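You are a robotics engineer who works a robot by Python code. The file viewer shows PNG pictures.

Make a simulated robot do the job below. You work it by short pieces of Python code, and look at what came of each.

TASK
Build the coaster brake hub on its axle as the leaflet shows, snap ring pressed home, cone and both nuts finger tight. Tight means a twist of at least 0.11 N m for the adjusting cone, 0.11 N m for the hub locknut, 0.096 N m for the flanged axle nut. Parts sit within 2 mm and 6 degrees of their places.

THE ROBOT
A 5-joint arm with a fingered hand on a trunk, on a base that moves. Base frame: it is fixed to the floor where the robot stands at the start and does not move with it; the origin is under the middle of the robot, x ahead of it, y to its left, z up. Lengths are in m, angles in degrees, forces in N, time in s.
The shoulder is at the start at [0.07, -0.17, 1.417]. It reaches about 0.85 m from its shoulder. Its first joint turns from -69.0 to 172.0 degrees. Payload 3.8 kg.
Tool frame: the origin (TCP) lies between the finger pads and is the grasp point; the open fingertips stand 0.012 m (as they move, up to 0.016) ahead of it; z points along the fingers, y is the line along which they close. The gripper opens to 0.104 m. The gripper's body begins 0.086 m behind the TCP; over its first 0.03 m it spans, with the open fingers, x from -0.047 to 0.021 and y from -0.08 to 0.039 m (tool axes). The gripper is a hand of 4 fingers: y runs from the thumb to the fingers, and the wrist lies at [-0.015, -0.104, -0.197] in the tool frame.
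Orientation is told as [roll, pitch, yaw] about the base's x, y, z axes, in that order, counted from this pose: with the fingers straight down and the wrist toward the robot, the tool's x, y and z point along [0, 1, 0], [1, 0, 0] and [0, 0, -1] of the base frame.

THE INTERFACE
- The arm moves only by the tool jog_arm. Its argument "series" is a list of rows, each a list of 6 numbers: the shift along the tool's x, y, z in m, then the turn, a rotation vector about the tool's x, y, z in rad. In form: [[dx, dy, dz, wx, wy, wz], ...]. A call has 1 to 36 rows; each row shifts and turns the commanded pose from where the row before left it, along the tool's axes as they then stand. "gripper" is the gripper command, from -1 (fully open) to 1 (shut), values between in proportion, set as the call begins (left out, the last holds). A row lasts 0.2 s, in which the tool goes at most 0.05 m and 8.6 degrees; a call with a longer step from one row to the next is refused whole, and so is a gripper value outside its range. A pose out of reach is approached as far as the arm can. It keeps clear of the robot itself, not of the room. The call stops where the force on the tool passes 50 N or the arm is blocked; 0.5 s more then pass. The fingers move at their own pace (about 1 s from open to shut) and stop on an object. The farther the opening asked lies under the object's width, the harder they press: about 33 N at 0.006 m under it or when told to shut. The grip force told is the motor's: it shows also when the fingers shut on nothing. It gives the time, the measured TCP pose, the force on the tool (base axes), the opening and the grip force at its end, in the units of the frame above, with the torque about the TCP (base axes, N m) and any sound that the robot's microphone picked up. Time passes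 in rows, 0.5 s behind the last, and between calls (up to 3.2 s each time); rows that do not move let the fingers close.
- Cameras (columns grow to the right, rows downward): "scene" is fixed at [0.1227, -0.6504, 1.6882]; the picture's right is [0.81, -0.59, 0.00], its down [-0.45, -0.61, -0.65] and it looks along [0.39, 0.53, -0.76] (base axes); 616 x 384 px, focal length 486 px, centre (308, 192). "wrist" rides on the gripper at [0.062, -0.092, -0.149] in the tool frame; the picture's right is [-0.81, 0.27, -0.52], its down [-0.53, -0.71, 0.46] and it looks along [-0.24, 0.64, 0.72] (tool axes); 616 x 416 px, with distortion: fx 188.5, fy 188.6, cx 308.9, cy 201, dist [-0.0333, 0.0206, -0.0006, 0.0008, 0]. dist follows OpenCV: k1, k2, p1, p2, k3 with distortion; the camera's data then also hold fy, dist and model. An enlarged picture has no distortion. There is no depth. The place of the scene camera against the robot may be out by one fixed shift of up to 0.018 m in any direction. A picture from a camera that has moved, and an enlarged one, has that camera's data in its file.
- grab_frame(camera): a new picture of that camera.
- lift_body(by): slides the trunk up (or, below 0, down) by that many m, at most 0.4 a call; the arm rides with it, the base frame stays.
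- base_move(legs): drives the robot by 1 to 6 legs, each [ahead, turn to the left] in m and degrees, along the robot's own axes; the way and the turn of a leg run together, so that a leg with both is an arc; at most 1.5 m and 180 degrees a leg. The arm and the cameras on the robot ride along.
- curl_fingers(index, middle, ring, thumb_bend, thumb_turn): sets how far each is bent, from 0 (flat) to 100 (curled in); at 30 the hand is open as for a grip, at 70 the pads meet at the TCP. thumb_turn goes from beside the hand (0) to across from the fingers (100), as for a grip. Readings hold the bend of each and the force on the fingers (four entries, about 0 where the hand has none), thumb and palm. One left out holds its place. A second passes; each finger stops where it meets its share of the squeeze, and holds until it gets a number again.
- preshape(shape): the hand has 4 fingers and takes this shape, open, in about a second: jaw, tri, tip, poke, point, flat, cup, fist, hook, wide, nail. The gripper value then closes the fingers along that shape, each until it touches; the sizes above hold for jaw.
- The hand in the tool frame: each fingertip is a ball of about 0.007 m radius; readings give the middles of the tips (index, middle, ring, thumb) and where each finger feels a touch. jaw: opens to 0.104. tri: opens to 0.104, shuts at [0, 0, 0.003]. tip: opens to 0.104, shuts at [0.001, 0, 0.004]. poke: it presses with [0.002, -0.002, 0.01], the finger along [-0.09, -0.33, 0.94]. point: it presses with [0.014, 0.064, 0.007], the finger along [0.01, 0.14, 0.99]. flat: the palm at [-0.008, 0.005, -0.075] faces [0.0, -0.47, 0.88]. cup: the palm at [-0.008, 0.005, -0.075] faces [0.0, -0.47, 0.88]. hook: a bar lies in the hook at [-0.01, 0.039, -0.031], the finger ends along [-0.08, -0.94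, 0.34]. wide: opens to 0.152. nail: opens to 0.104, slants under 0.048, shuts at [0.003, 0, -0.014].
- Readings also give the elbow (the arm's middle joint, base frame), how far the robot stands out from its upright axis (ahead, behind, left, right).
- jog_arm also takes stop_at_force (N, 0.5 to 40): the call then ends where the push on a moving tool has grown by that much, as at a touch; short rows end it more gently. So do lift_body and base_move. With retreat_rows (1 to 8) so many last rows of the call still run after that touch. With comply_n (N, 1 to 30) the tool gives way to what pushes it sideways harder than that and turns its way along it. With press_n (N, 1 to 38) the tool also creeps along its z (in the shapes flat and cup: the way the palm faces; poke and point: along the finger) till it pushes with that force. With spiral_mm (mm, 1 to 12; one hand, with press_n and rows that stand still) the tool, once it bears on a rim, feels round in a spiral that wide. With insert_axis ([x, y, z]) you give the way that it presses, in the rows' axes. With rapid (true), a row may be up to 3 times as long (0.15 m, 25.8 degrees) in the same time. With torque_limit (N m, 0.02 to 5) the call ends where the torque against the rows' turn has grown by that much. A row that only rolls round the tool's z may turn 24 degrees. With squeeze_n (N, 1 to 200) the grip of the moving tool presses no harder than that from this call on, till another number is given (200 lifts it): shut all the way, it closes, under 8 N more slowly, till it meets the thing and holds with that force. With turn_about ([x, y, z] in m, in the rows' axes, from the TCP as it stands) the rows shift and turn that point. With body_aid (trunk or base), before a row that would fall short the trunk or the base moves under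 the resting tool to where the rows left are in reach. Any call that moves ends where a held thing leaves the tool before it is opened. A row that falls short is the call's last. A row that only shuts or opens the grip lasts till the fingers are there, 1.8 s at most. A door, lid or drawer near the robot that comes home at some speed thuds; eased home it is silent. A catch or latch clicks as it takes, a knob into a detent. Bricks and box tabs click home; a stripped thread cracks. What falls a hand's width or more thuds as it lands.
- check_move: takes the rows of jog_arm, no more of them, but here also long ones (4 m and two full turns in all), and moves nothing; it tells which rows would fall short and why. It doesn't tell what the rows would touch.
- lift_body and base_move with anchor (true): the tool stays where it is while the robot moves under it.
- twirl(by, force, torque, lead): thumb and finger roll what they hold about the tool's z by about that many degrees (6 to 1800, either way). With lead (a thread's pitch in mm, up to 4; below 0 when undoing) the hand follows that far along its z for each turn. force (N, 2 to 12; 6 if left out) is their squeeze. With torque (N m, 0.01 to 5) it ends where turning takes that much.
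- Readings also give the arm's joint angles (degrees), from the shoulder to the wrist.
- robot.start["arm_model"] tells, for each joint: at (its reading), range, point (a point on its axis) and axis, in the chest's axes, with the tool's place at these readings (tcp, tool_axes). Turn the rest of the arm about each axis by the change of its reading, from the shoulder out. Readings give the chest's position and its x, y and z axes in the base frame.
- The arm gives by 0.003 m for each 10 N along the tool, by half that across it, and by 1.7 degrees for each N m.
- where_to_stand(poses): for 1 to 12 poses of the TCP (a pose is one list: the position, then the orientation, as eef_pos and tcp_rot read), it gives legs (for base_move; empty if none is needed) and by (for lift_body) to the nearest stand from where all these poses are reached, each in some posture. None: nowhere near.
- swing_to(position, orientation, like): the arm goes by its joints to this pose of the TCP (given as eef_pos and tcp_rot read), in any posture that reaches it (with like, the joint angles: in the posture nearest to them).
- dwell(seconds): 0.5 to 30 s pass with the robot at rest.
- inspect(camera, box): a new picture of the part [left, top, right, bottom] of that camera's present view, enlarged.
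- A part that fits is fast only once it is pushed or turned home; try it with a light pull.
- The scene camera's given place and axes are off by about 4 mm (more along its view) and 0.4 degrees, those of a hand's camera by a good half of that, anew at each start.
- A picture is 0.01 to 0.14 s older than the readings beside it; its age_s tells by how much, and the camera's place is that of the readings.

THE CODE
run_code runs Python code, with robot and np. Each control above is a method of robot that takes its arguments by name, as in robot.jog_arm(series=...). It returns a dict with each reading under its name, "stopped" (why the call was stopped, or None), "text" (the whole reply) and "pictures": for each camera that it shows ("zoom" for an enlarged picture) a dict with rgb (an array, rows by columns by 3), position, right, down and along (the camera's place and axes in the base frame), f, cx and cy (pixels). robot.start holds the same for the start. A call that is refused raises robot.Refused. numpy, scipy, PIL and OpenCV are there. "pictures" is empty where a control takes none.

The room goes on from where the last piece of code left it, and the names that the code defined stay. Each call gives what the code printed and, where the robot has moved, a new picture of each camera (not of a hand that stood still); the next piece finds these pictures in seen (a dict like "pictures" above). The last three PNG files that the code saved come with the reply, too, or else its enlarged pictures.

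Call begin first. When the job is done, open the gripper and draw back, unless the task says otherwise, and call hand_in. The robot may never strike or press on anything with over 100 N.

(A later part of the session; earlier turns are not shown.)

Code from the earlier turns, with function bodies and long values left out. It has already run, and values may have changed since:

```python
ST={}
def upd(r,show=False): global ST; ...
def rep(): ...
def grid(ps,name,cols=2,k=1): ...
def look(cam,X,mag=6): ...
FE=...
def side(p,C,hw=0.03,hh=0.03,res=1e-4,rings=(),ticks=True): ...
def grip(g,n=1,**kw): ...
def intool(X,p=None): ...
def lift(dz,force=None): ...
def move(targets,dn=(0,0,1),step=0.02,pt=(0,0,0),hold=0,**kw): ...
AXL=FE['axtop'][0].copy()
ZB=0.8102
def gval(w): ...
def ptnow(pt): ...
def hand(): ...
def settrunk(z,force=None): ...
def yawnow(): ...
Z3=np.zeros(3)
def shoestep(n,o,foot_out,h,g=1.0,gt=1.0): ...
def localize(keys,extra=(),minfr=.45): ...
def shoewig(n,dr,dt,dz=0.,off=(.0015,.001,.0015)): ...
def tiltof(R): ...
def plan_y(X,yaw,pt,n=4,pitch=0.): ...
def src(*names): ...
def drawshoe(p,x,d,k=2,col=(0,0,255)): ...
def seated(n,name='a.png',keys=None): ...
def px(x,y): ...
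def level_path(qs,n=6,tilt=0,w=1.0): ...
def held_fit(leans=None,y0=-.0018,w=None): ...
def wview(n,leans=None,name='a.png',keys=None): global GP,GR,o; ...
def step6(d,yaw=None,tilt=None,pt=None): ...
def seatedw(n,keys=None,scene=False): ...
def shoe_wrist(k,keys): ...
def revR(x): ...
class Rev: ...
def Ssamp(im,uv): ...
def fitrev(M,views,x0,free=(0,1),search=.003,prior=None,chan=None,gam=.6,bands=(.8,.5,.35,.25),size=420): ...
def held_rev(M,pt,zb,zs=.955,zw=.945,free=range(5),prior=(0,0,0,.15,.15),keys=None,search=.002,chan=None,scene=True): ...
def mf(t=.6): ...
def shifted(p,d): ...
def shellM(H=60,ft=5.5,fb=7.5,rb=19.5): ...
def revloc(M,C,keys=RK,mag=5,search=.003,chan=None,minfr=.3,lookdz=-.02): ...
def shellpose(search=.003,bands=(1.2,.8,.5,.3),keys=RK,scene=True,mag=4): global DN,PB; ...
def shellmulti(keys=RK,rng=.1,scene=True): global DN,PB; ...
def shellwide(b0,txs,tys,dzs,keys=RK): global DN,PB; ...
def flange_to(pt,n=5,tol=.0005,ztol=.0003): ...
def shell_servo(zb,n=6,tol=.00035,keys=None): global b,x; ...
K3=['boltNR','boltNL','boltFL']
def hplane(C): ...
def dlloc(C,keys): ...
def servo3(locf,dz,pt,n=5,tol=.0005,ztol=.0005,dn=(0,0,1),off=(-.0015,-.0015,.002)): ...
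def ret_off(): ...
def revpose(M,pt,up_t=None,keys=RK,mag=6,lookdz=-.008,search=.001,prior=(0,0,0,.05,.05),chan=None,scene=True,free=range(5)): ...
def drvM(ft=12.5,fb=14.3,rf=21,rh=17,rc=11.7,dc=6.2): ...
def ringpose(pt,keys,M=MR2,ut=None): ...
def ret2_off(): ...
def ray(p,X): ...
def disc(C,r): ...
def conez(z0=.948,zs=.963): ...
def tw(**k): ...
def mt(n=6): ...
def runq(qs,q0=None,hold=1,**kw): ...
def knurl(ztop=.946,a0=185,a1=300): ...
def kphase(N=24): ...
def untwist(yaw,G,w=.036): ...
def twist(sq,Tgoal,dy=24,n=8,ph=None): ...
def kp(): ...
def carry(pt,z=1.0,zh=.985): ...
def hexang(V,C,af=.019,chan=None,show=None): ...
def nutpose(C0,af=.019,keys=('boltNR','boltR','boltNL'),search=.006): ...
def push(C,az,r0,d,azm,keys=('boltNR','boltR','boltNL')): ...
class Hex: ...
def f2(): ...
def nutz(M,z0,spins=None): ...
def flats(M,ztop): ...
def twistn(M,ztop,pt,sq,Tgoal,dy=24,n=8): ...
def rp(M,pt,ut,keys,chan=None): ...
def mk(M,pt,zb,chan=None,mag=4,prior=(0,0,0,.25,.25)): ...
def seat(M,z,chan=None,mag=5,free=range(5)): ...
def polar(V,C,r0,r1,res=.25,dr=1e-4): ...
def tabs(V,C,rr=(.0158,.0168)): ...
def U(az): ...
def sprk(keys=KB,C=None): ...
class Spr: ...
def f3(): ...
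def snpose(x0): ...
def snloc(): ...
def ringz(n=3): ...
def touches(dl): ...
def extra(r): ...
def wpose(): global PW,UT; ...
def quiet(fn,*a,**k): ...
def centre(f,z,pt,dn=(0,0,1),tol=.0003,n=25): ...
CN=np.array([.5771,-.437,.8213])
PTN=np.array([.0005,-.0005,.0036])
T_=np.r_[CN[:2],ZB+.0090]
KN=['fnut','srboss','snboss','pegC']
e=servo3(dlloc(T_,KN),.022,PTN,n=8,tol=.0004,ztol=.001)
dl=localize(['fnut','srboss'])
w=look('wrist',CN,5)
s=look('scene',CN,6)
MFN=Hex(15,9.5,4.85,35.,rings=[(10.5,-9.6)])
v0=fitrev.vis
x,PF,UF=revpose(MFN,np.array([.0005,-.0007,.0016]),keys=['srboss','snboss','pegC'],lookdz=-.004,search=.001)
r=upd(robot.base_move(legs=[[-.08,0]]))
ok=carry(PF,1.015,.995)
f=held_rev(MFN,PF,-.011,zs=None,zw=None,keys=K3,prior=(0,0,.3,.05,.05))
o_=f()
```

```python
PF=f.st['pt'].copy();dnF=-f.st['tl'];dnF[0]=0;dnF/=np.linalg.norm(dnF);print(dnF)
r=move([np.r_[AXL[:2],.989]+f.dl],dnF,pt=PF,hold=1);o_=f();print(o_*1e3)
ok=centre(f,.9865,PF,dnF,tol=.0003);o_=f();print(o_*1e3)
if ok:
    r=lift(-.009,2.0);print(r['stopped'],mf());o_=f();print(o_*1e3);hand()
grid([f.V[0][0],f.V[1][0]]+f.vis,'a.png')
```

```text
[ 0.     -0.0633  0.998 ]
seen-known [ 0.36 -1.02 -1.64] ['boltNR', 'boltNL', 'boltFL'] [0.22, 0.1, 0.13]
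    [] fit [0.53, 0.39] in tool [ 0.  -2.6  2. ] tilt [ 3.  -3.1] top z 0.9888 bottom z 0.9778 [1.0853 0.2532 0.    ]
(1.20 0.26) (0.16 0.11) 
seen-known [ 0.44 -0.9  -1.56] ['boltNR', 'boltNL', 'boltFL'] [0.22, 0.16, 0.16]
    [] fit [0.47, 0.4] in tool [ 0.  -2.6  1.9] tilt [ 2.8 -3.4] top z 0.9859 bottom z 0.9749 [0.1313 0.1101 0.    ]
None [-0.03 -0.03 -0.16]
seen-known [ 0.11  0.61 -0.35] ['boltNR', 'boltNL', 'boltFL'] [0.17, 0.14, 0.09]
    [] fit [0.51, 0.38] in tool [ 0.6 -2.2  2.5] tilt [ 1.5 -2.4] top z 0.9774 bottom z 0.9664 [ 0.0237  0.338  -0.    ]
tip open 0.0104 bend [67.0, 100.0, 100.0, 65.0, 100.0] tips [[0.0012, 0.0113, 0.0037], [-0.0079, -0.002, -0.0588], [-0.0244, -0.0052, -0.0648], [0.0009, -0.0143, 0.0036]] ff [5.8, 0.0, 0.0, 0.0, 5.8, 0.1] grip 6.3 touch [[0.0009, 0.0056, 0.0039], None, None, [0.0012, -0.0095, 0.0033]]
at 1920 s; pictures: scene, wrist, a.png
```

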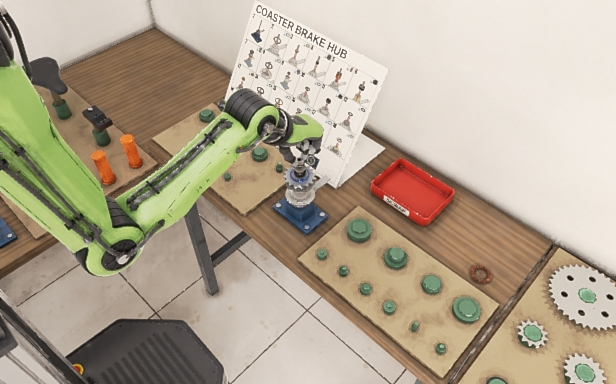

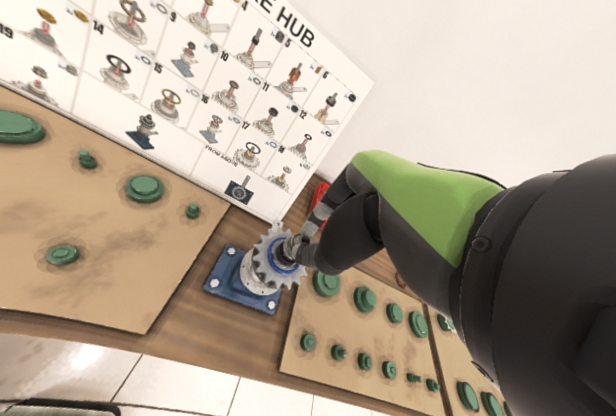

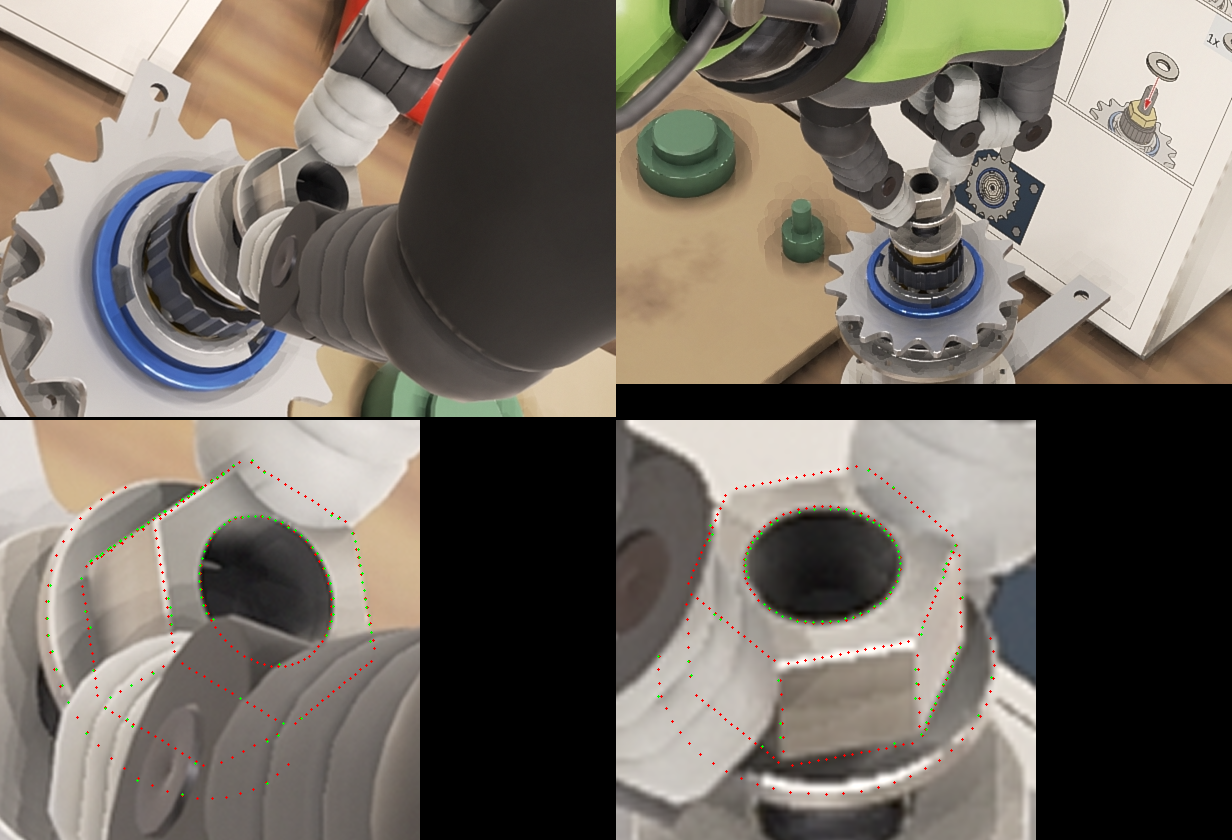

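```python
PF=f.st['pt'].copy()
r=lift(-.003,2.0);print(r['stopped'],mf())
X=ptnow(PF);r=move([X],pt=PF,hold=1);print(mf());rep()
r=lift(-.008,2.0);print(r['stopped'],mf());o_=f();print(o_*1e3);hand()
grid([f.V[0][0],f.V[1][0]]+f.vis,'a.png')
```

```text
None [-0.05  0.09  0.13]
[-0.24 -0.39 -0.2 ]
t 1922.7 tcp [ 0.5233 -0.0908  0.9756] [-0.1 -0.2  6.7] eef [ 0.5252 -0.0908  0.9758] q [  5.5   0.6 103.7 -72.    0.9] F [-0.24, -0.39, -0.2] open 0.0108 grip 5.8 
the force on the tool changed by as much as was asked; the commanded pose is now the measured one [0.19 0.35 0.9 ]
seen-known [ 0.77  1.2  -0.79] ['boltNR', 'boltNL', 'boltFL'] [0.07, 0.11, 0.05]
    [] fit [0.6, 0.42] in tool [ 0.5 -2.5  1.6] tilt [1.  1.5] top z 0.9712 bottom z 0.9602 [-0.1964  0.0534 -0.    ]
tip open 0.0109 bend [67.0, 100.0, 100.0, 65.0, 100.0] tips [[0.0021, 0.0101, 0.0047], [-0.0079, -0.002, -0.0588], [-0.0244, -0.0052, -0.0648], [0.0009, -0.0143, 0.0036]] ff [5.7, 0.1, 0.1, 0.0, 5.7, 0.0] grip 5.7 touch [[0.001, 0.0056, 0.0033], None, None, [0.0008, -0.0083, 0.003]]
at 1924 s; pictures: scene, wrist, a.png
```

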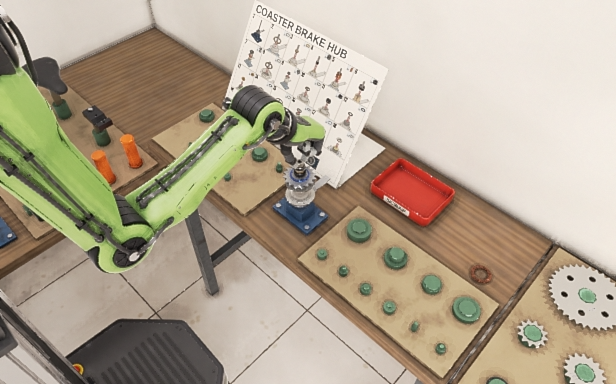

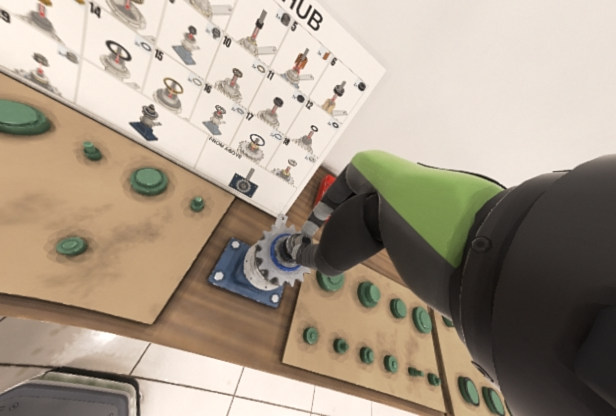

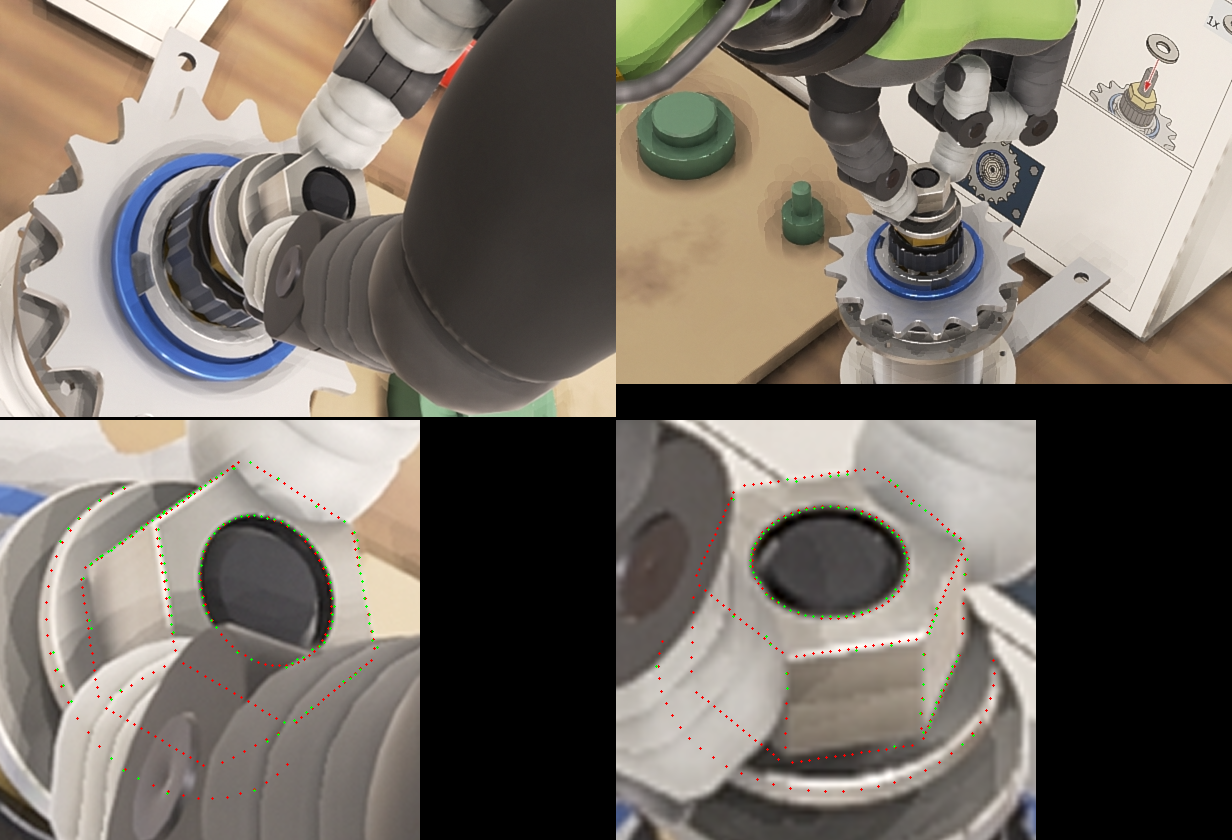

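```python
r=tw(by=100,force=5);hand();x=nutz(MFN,.971)
grid([nutz.V[0][0],nutz.V[1][0]]+nutz.vis,'a.png')
```

```text
twirl {'by': 100, 'force': 5} -> fingers rolled: 99.0 | strokes: 3 | stopped None F [-0.6, 0.7, 0.0] T [0.0, 0.0, 0.0] t 1931.4
tip open 0.0194 bend [64.0, 95.0, 97.0, 64.0, 100.0] tips [[0.0052, 0.0145, 0.0043], [-0.0079, -0.0032, -0.0512], [-0.0255, -0.0059, -0.0594], [-0.004, -0.0177, 0.0034]] ff [0.0, 0.1, 0.1, 0.0, 0.1, 0.0] grip 0.0 touch None
seen-known [ 0.47  0.86 -1.37] ['boltNR', 'boltNL', 'boltFL'] [0.11, 0.13, 0.02]
   nut [0.64, 0.4] off [ 0.17 -0.09] top 0.971 tilt [ 2.9 -1.1] flats 57.5 in tool [ 0.3 -2.6  1.7]
at 1931 s; pictures: scene, wrist, a.png
```

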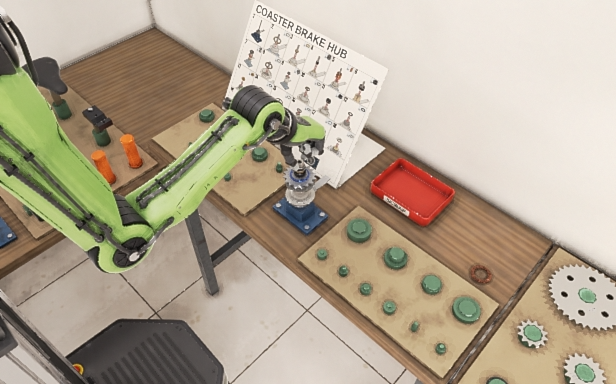

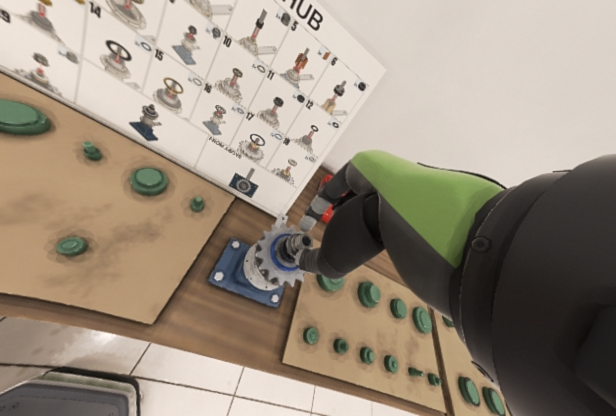

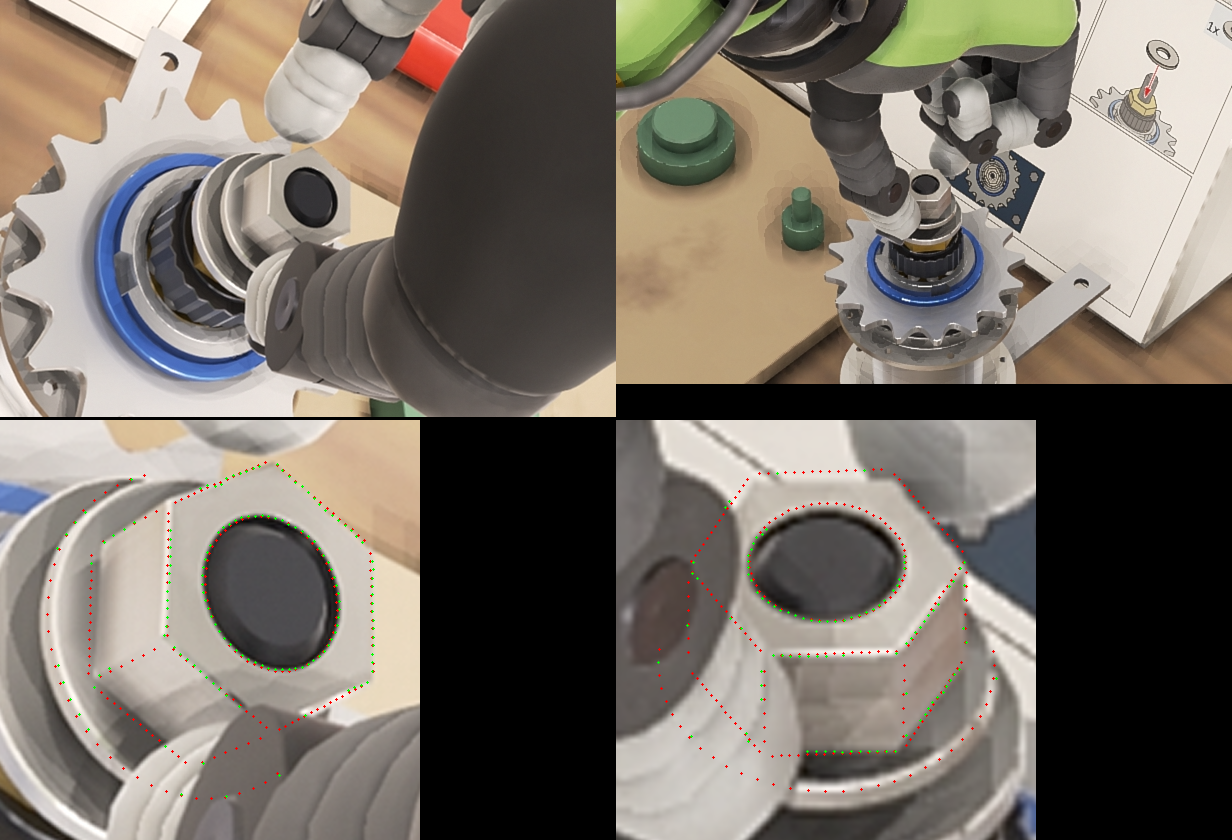

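```python
zt=.9708
for i in range(3):
    ti=intool(np.r_[AXL[:2],zt]+localize.last)
    if ti[2]>1.4e-3: r=lift(-(ti[2]-.0009),3)
    r=tw(by=240,force=5);x=nutz(MFN,zt-.0008);zt=x[2]
    if r['stopped']: break
hand();grid([nutz.V[0][0],nutz.V[1][0]]+nutz.vis,'a.png')
```

```text
twirl {'by': 240, 'force': 5} -> fingers rolled: 88.0 | strokes: 2 | stopped: it turns too hard, or the strokes slip, at about 0.04 N m | stopped it turns too hard, or the strokes slip, at about 0.04 N m F [0.7, -0.9, 0.8] T [-0.03, 0.03, -0.03] t 1939.3
seen-known [ 0.6   0.93 -1.49] ['boltNR', 'boltNL', 'boltFL'] [0.08, 0.09, 0.03]
   nut [0.69, 0.51] off [ 0.08 -0.26] top 0.9707 tilt [1.4 0.2] flats 13.0 in tool [ 0.2 -2.6  1.3]
tip open 0.0235 bend [62.0, 94.0, 96.0, 61.0, 100.0] tips [[0.0003, 0.0172, 0.0031], [-0.0082, -0.0029, -0.0488], [-0.0243, -0.0059, -0.0568], [0.0015, -0.0188, 0.003]] ff [0.1, 0.1, 0.1, 0.0, 0.0, 0.1] grip 0.1 touch None
at 1939 s; pictures: scene, wrist, a.png
```

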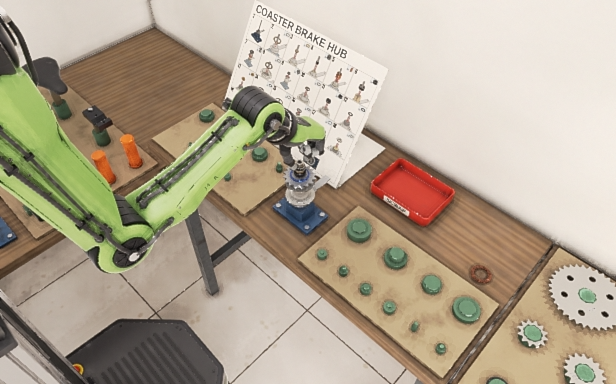

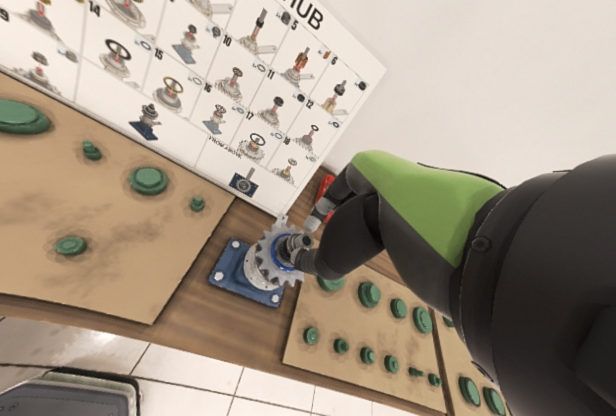

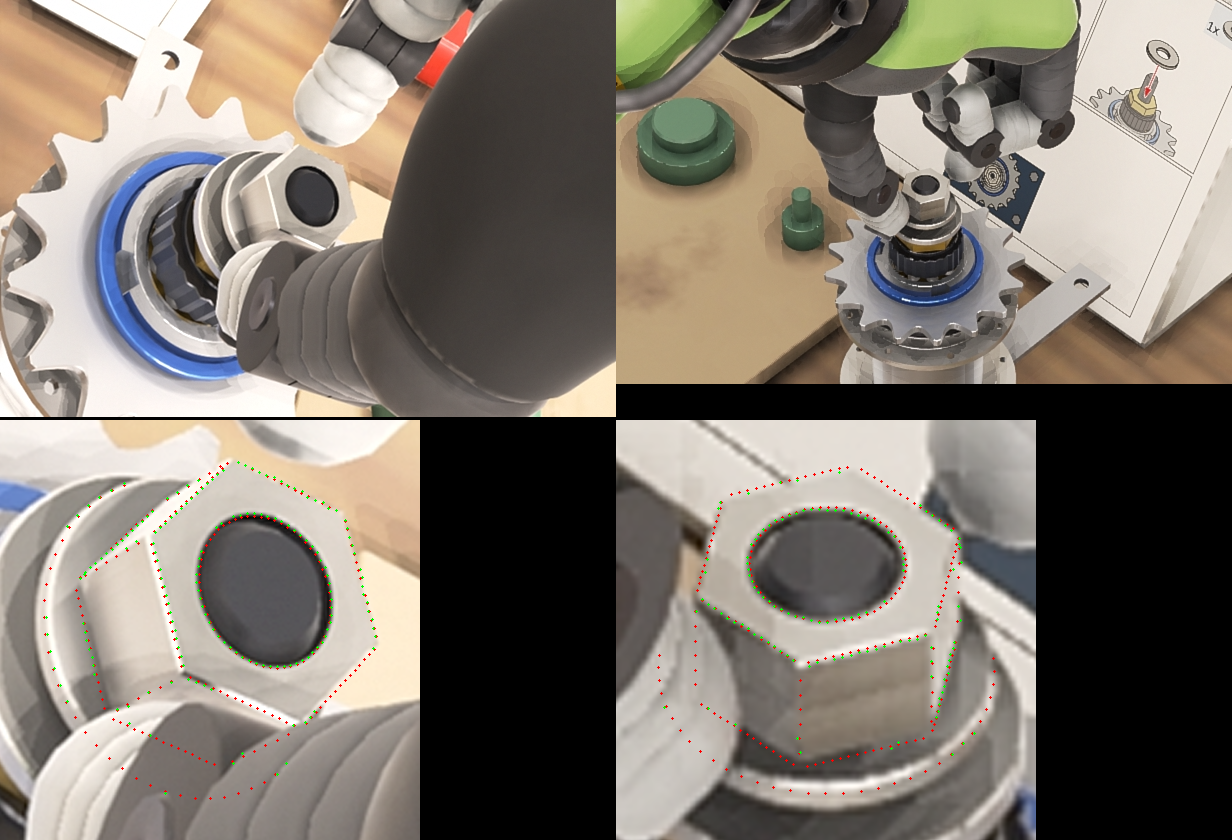

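```python
PVT=np.array([.0005,-.0010,.0012])
r=grip(gval(.028),3)
e=servo3(dlloc(np.r_[AXL[:2],.9707],K3),0,PVT,n=8,tol=.0004,ztol=.0005,off=(-.001,-.001,.001))
r=tw(by=120,force=6);x=nutz(MFN,.9703);hand()
grid([nutz.V[0][0],nutz.V[1][0]]+nutz.vis,'a.png')
```

```text
seen-known [ 0.76  1.09 -1.45] ['boltNR', 'boltNL', 'boltFL'] [0.07, 0.1, 0.03]
   err [-1.42  0.04 -0.04]
seen-known [ 0.71  1.63 -1.06] ['boltNR', 'boltNL', 'boltFL'] [0.22, 0.16, 0.07]
   err [-0.59 -0.2  -0.46]
seen-known [ 0.72  0.57 -0.92] ['boltNR', 'boltNL', 'boltFL'] [0.24, 0.16, 0.1]
   err [-0.82 -0.39  0.19]
seen-known [ 0.88  1.04 -0.72] ['boltNR', 'boltNL', 'boltFL'] [0.19, 0.1, 0.13]
   err [0.3  0.21 0.3 ]
twirl {'by': 120, 'force': 6} -> fingers rolled: 128.0 | strokes: 4 | stopped None F [0.5, -0.6, 0.0] T [0.03, -0.02, 0.01] t 1954.0
seen-known [ 1.09  0.9  -0.37] ['boltNR', 'boltNL', 'boltFL'] [0.15, 0.13, 0.06]
   nut [0.64, 0.5] off [ 0.05 -0.08] top 0.9698 tilt [ 0.2 -1.3] flats 42.0 in tool [ 0.4 -0.4  1.4]
tip open 0.0218 bend [63.0, 95.0, 97.0, 62.0, 100.0] tips [[0.0046, 0.0165, 0.0043], [-0.0081, -0.0033, -0.0513], [-0.0258, -0.0066, -0.0587], [-0.0042, -0.017, 0.0007]] ff [0.1, 0.0, 0.1, 0.1, 0.1, 0.1] grip 0.1 touch None
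at 1954 s; pictures: scene, wrist, a.png
```

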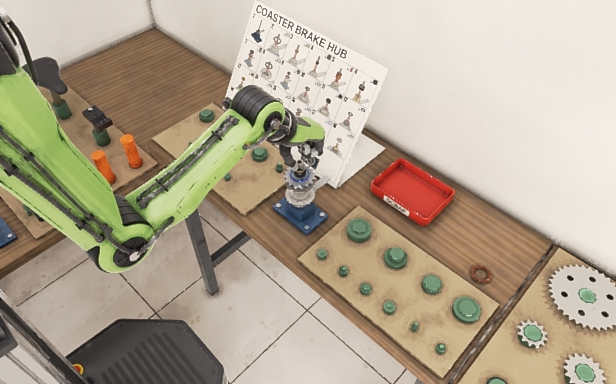

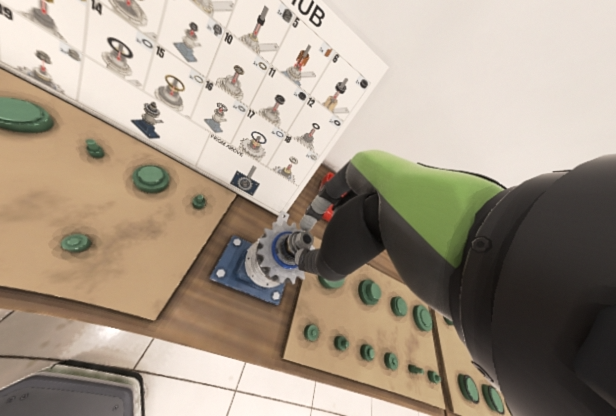

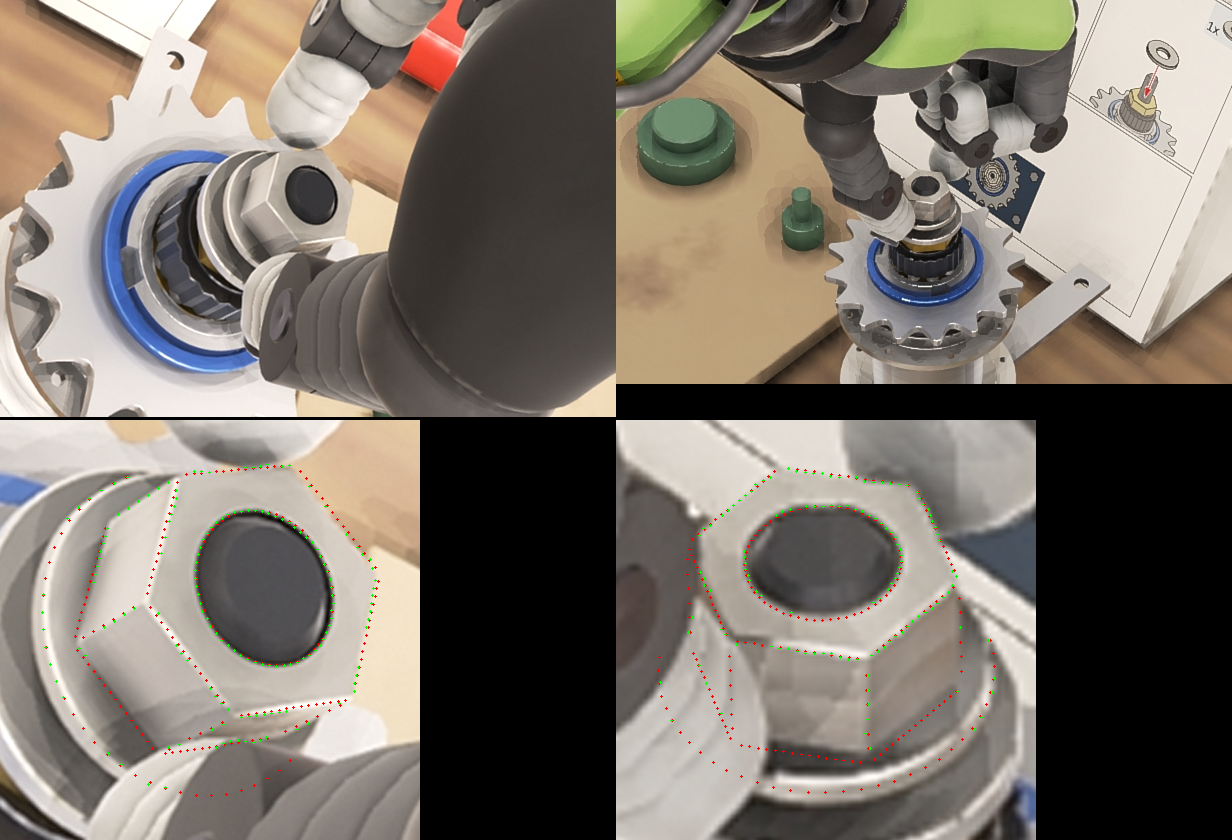

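```python
zt=.9698
for i in range(3):
    ti=intool(np.r_[AXL[:2],zt]+localize.last)
    if ti[2]>1.3e-3: r=lift(-(ti[2]-.0007),3)
    r=tw(by=200,force=6);x=nutz(MFN,zt-.0007);zt=x[2]
    if r['stopped']: break
hand();grid([nutz.V[0][0],nutz.V[1][0]]+nutz.vis,'a.png')
```

```text
twirl {'by': 200, 'force': 6} -> fingers rolled: 198.0 | strokes: 5 | stopped None F [0.2, 0.0, 1.2] T [0.03, 0.03, 0.01] t 1967.3
seen-known [ 0.05  1.04 -1.31] ['boltNR', 'boltNL', 'boltFL'] [0.07, 0.09, 0.03]
   nut [0.58, 0.42] off [ 0.11 -0.18] top 0.9698 tilt [ 2.4 -1.1] flats 50.0 in tool [ 0.5 -0.7  1.2]
twirl {'by': 200, 'force': 6} -> fingers rolled: 198.0 | strokes: 5 | stopped None F [-0.6, 0.6, 0.0] T [0.01, 0.02, -0.04] t 1980.1
seen-known [ 0.13  1.   -1.3 ] ['boltNR', 'boltNL', 'boltFL'] [0.04, 0.12, 0.08]
   nut [0.53, 0.46] off [ 0.09 -0.09] top 0.9692 tilt [ 4.5 -2.9] flats 51.0 in tool [ 0.6 -0.7  1.7]
twirl {'by': 200, 'force': 6} -> fingers rolled: 204.0 | strokes: 6 | stopped None F [0.8, -0.3, 0.8] T [0.01, 0.01, 0.0] t 1995.6
seen-known [ 0.86  0.78 -0.96] ['boltNR', 'boltNL', 'boltFL'] [0.13, 0.11, 0.05]
   nut [0.55, 0.37] off [0.1  0.03] top 0.9686 tilt [-0.2 -1.3] flats 49.5 in tool [ 0.4 -0.4  1.6]
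tip open 0.0221 bend [63.0, 95.0, 97.0, 63.0, 100.0] tips [[0.0071, 0.0159, 0.0037], [-0.0084, -0.0039, -0.0504], [-0.0243, -0.0068, -0.0583], [-0.0048, -0.0174, 0.0034]] ff [0.0, 0.0, 0.0, 0.1, 0.1, 0.1] grip 0.2 touch None
at 1996 s; pictures: scene, wrist, a.png
```

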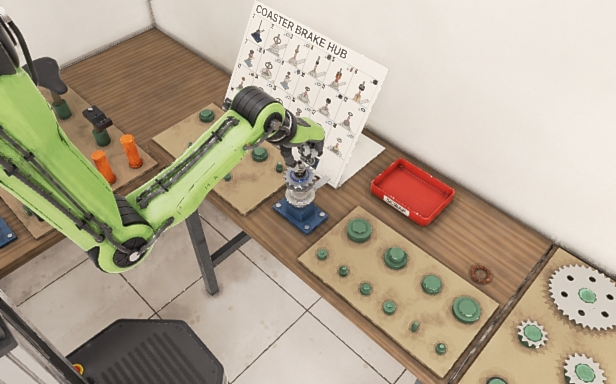

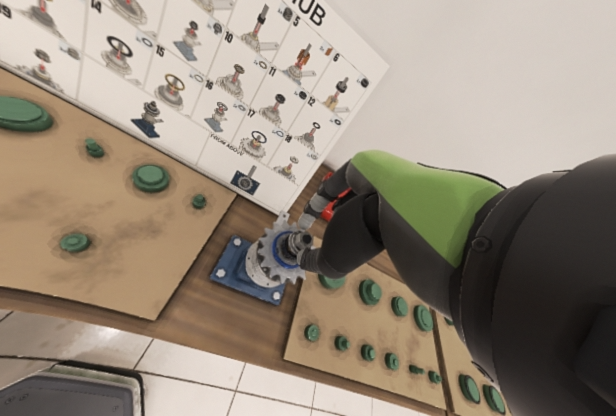

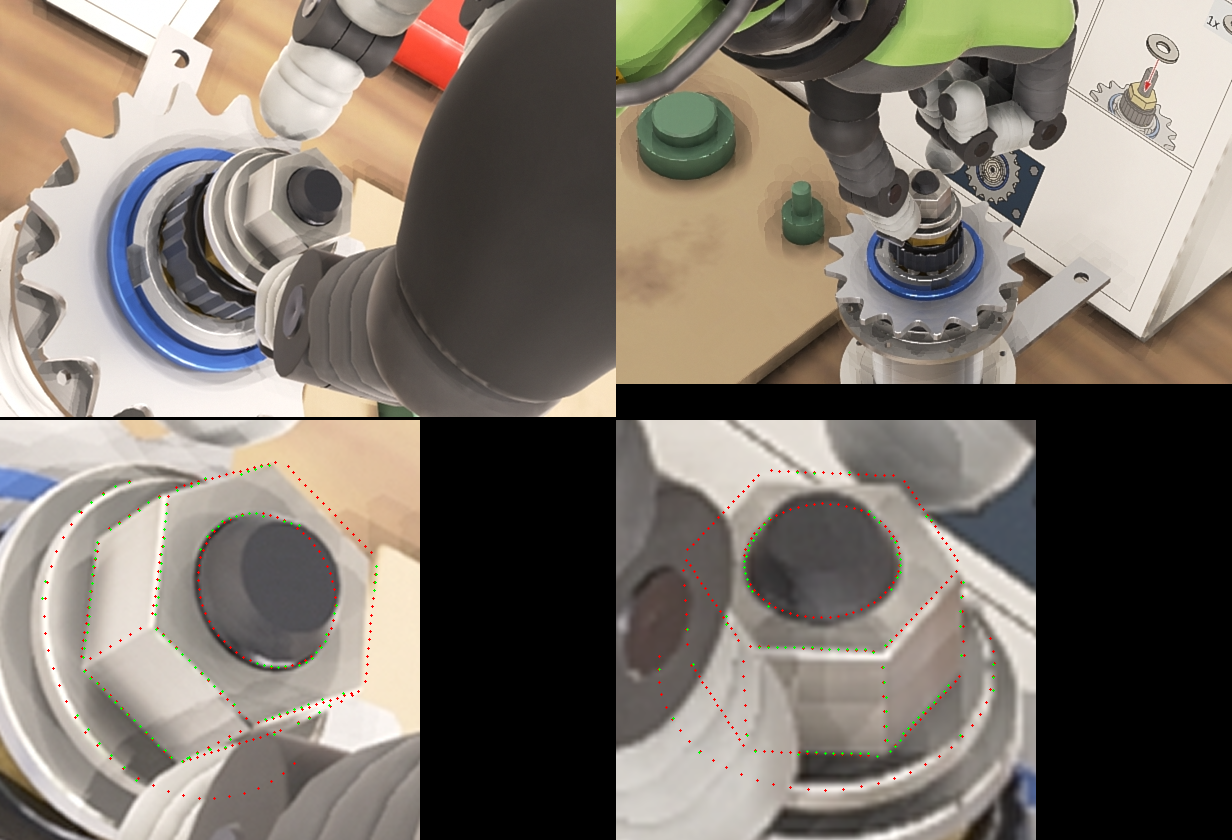

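```python
for i in range(4):
    ti=intool(np.r_[AXL[:2],zt]+localize.last)
    if ti[2]>1.4e-3: r=lift(-(ti[2]-.0009),3)
    r=tw(by=160,force=6);x=nutz(MFN,max(zt-.0006,.9668));zt=x[2]
    if r['stopped']: break
hand();grid([nutz.V[0][0],nutz.V[1][0]]+nutz.vis,'a.png')
```

```text
twirl {'by': 160, 'force': 6} -> fingers rolled: 157.0 | strokes: 4 | stopped None F [0.3, -0.3, 0.2] T [0.03, 0.01, 0.01] t 2007.4
seen-known [ 1.04  0.83 -0.75] ['boltNR', 'boltNL', 'boltFL'] [0.16, 0.14, 0.04]
   nut [0.56, 0.32] off [ 0.1  -0.05] top 0.9681 tilt [-0.1 -1.2] flats 41.5 in tool [ 0.4 -0.5  1. ]
twirl {'by': 160, 'force': 6} -> fingers rolled: 168.0 | strokes: 5 | stopped None F [1.2, 0.3, 0.8] T [0.0, -0.01, 0.03] t 2020.4
seen-known [ 0.42  0.95 -1.38] ['boltNR', 'boltNL', 'boltFL'] [0.14, 0.17, 0.11]
   nut [0.5, 0.31] off [0.07 0.03] top 0.968 tilt [ 1.2 -0.4] flats 28.0 in tool [ 0.7 -0.6  1.5]
twirl {'by': 160, 'force': 6} -> fingers rolled: 172.0 | strokes: 5 | stopped None F [0.2, -0.5, -0.8] T [-0.01, -0.02, -0.03] t 2034.0
seen-known [ 0.16  0.87 -1.42] ['boltNR', 'boltNL', 'boltFL'] [0.19, 0.09, 0.11]
   nut [0.55, 0.25] off [ 0.75 -0.21] top 0.9668 tilt [-0. -0.] flats 27.0 in tool [0.3 0.  1.7]
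twirl {'by': 160, 'force': 6} -> fingers rolled: 160.0 | strokes: 4 | stopped None F [-0.6, -1.1, -0.9] T [0.01, -0.02, 0.02] t 2046.0
seen-known [ 0.15 -0.1  -1.4 ] ['boltNR', 'boltNL', 'boltFL'] [0.13, 0.1, 0.04]
   nut [0.51, 0.39] off [ 0.06 -0.02] top 0.968 tilt [ 1.  -1.3] flats 27.0 in tool [ 0.5 -0.7  0.2]
tip open 0.0249 bend [62.0, 96.0, 97.0, 63.0, 100.0] tips [[0.0035, 0.0174, 0.0045], [-0.0082, -0.0034, -0.0511], [-0.0245, -0.0053, -0.059], [-0.0037, -0.0183, 0.0029]] ff [0.0, 0.0, 0.0, 0.0, 0.1, 0.1] grip 0.0 touch None
at 2046 s; pictures: scene, wrist, a.png
```

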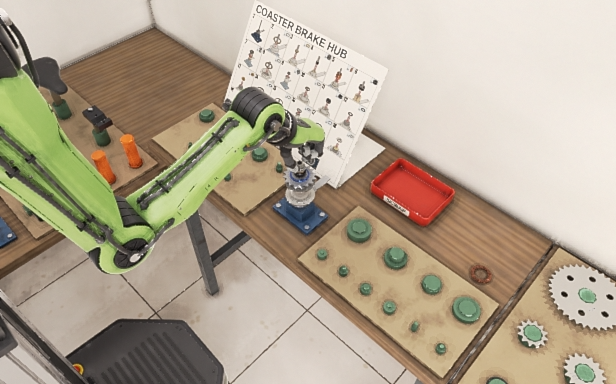

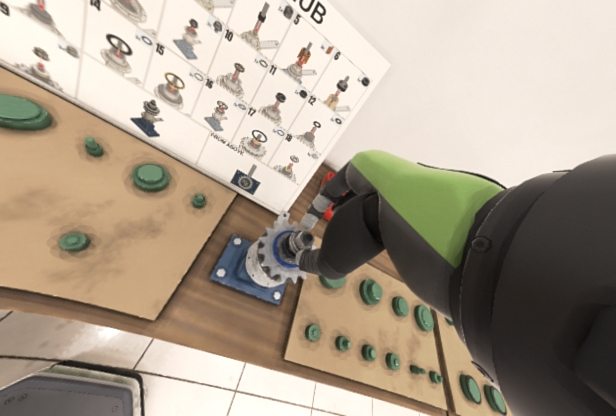

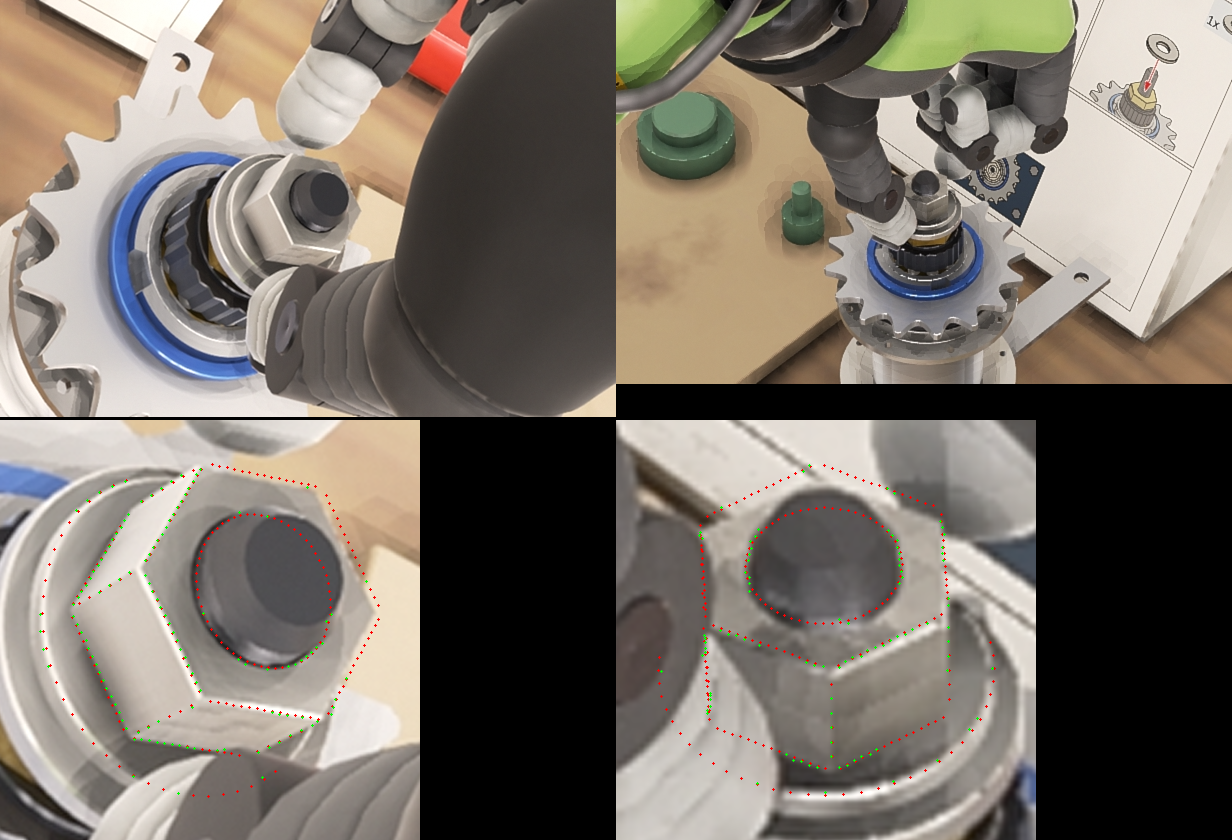

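```python
r=grip(gval(.032),3);r=lift(.035,3);print(r['stopped'])
x=nutz(MFN,.9675)
dl=nutz.V[0][1]
Cw=np.r_[AXL[:2],.9548];V=[(look('wrist',Cw+[0,0,.004],6),dl),(look('scene',Cw+[0,0,.004],8),Z3)]
MSWo=Rev([(5.1,.9),(12.5,.9),(12.5,-.9),(5.1,-.9)],use=[1,2],sil=[])
xw=fitrev(MSWo,V,np.r_[Cw,0,0],free=range(3),search=.0006);print('washer',fitrev.fr,(xw[:2]-AXL[:2])*1e3,xw[2])
grid([side(V[1][0],np.r_[AXL[:2],.957],.02,.02,res=7e-5,rings=[(.0105,x[2]-.0096),(.0125,.9557)]),side(V[1][0],np.r_[AXL[:2],.957],.02,.02,res=7e-5,ticks=False),V[0][0],V[1][0]],'a.png')
```

```text
None
seen-known [ 0.42  0.55 -1.54] ['boltNR', 'boltNL', 'boltFL'] [0.17, 0.14, 0.09]
   nut [0.55, 0.37] off [-0.01 -0.09] top 0.9681 tilt [ 0.9 -2.4] flats 26.5 in tool [ 0.2 -0.9 35.3]
washer [0.63, 0.56] [-0.1172 -0.1734] 0.954621451277245
at 2050 s; pictures: scene, wrist, a.png
```

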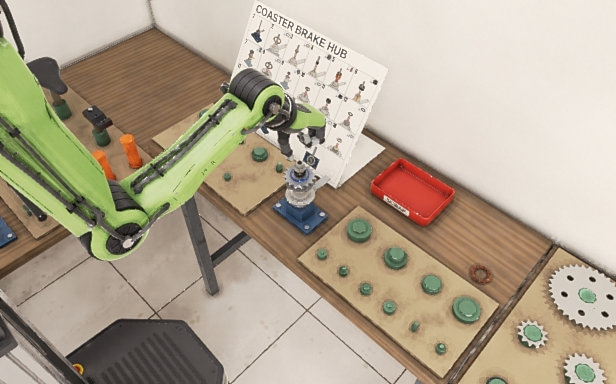

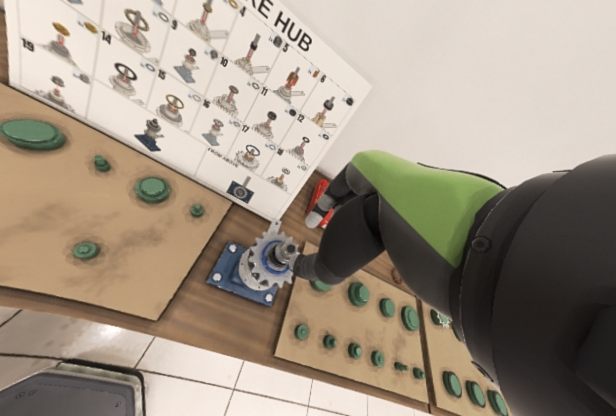

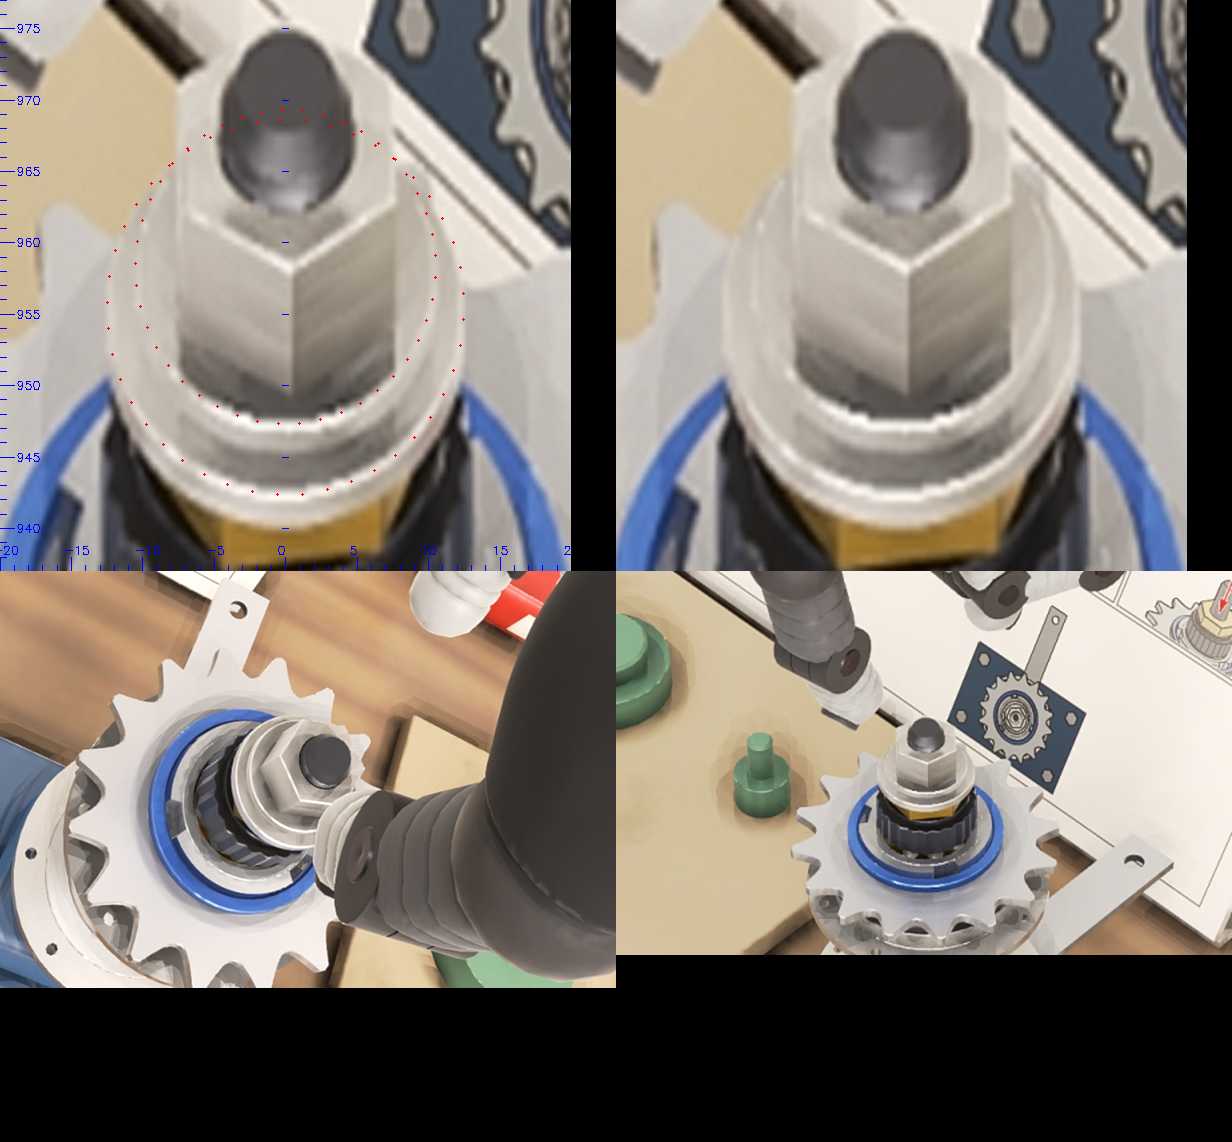

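```python
r=upd(robot.preshape(shape='nail'));r=grip(gval(.028),4);hand()
PVN=np.array([.0022,-.001,-.0122])
r=lift(-.03,3);print(r['stopped'])
e=servo3(dlloc(np.r_[AXL[:2],.968],K3),.016,PVN,n=8,tol=.0004,ztol=.001,off=(-.001,-.001,.001))
r=lift(-.016+e[2],2);print(r['stopped']);hand()
x=nutz(MFN,.968)
r=tw(by=100,force=6);x=nutz(MFN,.9677);hand()
grid([nutz.V[0][0],nutz.V[1][0]]+nutz.vis,'a.png')
```

```text
nail open 0.029 bend [71.0, 93.0, 95.0, 50.0, 100.0] tips [[0.0016, 0.0223, -0.0137], [-0.0099, -0.0039, -0.0474], [-0.0254, -0.0072, -0.055], [0.0019, -0.0216, -0.0144]] ff [0.1, 0.0, 0.0, 0.0, 0.0, 0.0] grip 0.0 touch None
None
seen-known [ 1.43  0.92 -1.19] ['boltNR', 'boltNL', 'boltFL'] [0.08, 0.13, 0.07]
   err [ 0.5  -1.37 -1.64]
seen-known [ 1.69  0.84 -0.45] ['boltNR', 'boltNL', 'boltFL'] [0.08, 0.1, 0.03]
   err [-0.16 -0.25  1.  ]
seen-known [ 0.71  0.8  -0.81] ['boltNR', 'boltNL', 'boltFL'] [0.11, 0.08, 0.04]
   err [ 0.76  0.02 -0.44]
seen-known [ 0.73  1.42 -1.23] ['boltNR', 'boltNL', 'boltFL'] [0.19, 0.12, 0.13]
   err [-1.07 -0.29 -0.78]
seen-known [ 0.85  0.73 -1.04] ['boltNR', 'boltNL', 'boltFL'] [0.11, 0.15, 0.11]
   err [-0.21 -0.03  0.64]
None
nail open 0.029 bend [71.0, 93.0, 95.0, 50.0, 100.0] tips [[0.0016, 0.0223, -0.0137], [-0.0099, -0.0039, -0.0474], [-0.0254, -0.0072, -0.055], [0.0019, -0.0216, -0.0144]] ff [0.0, 0.0, 0.1, 0.0, 0.0, 0.1] grip 0.0 touch None
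seen-known [ 0.68  0.27 -1.25] ['boltNR', 'boltNL', 'boltFL'] [0.14, 0.12, 0.03]
   nut [0.53, 0.49] off [-0.17 -0.1 ] top 0.9683 tilt [ 0.7 -1.2] flats 28.0 in tool [  2.4  -0.9 -11.6]
twirl {'by': 100, 'force': 6} -> fingers rolled: 73.0 | strokes: 2 | stopped: it turns too hard, or the strokes slip, at about 0.11 N m | stopped it turns too hard, or the strokes slip, at about 0.11 N m F [0.7, -0.4, 0.6] T [0.0, -0.01, -0.02] t 2067.6
seen-known [ 1.05 -0.26 -0.68] ['boltNR', 'boltNL', 'boltFL'] [0.13, 0.1, 0.06]
   nut [0.43, 0.41] off [-0.03 -0.07] top 0.9679 tilt [ 0.1 -1.4] flats 19.5 in tool [  2.5  -0.8 -12.1]
nail open 0.019 bend [72.0, 95.0, 97.0, 50.0, 100.0] tips [[0.0025, 0.0183, -0.0128], [-0.0092, -0.0025, -0.0508], [-0.0254, -0.0059, -0.0596], [0.0043, -0.0168, -0.0156]] ff [0.1, 0.1, 0.0, 0.0, 0.0, 0.1] grip 0.0 touch None
at 2068 s; pictures: scene, wrist, a.png
```

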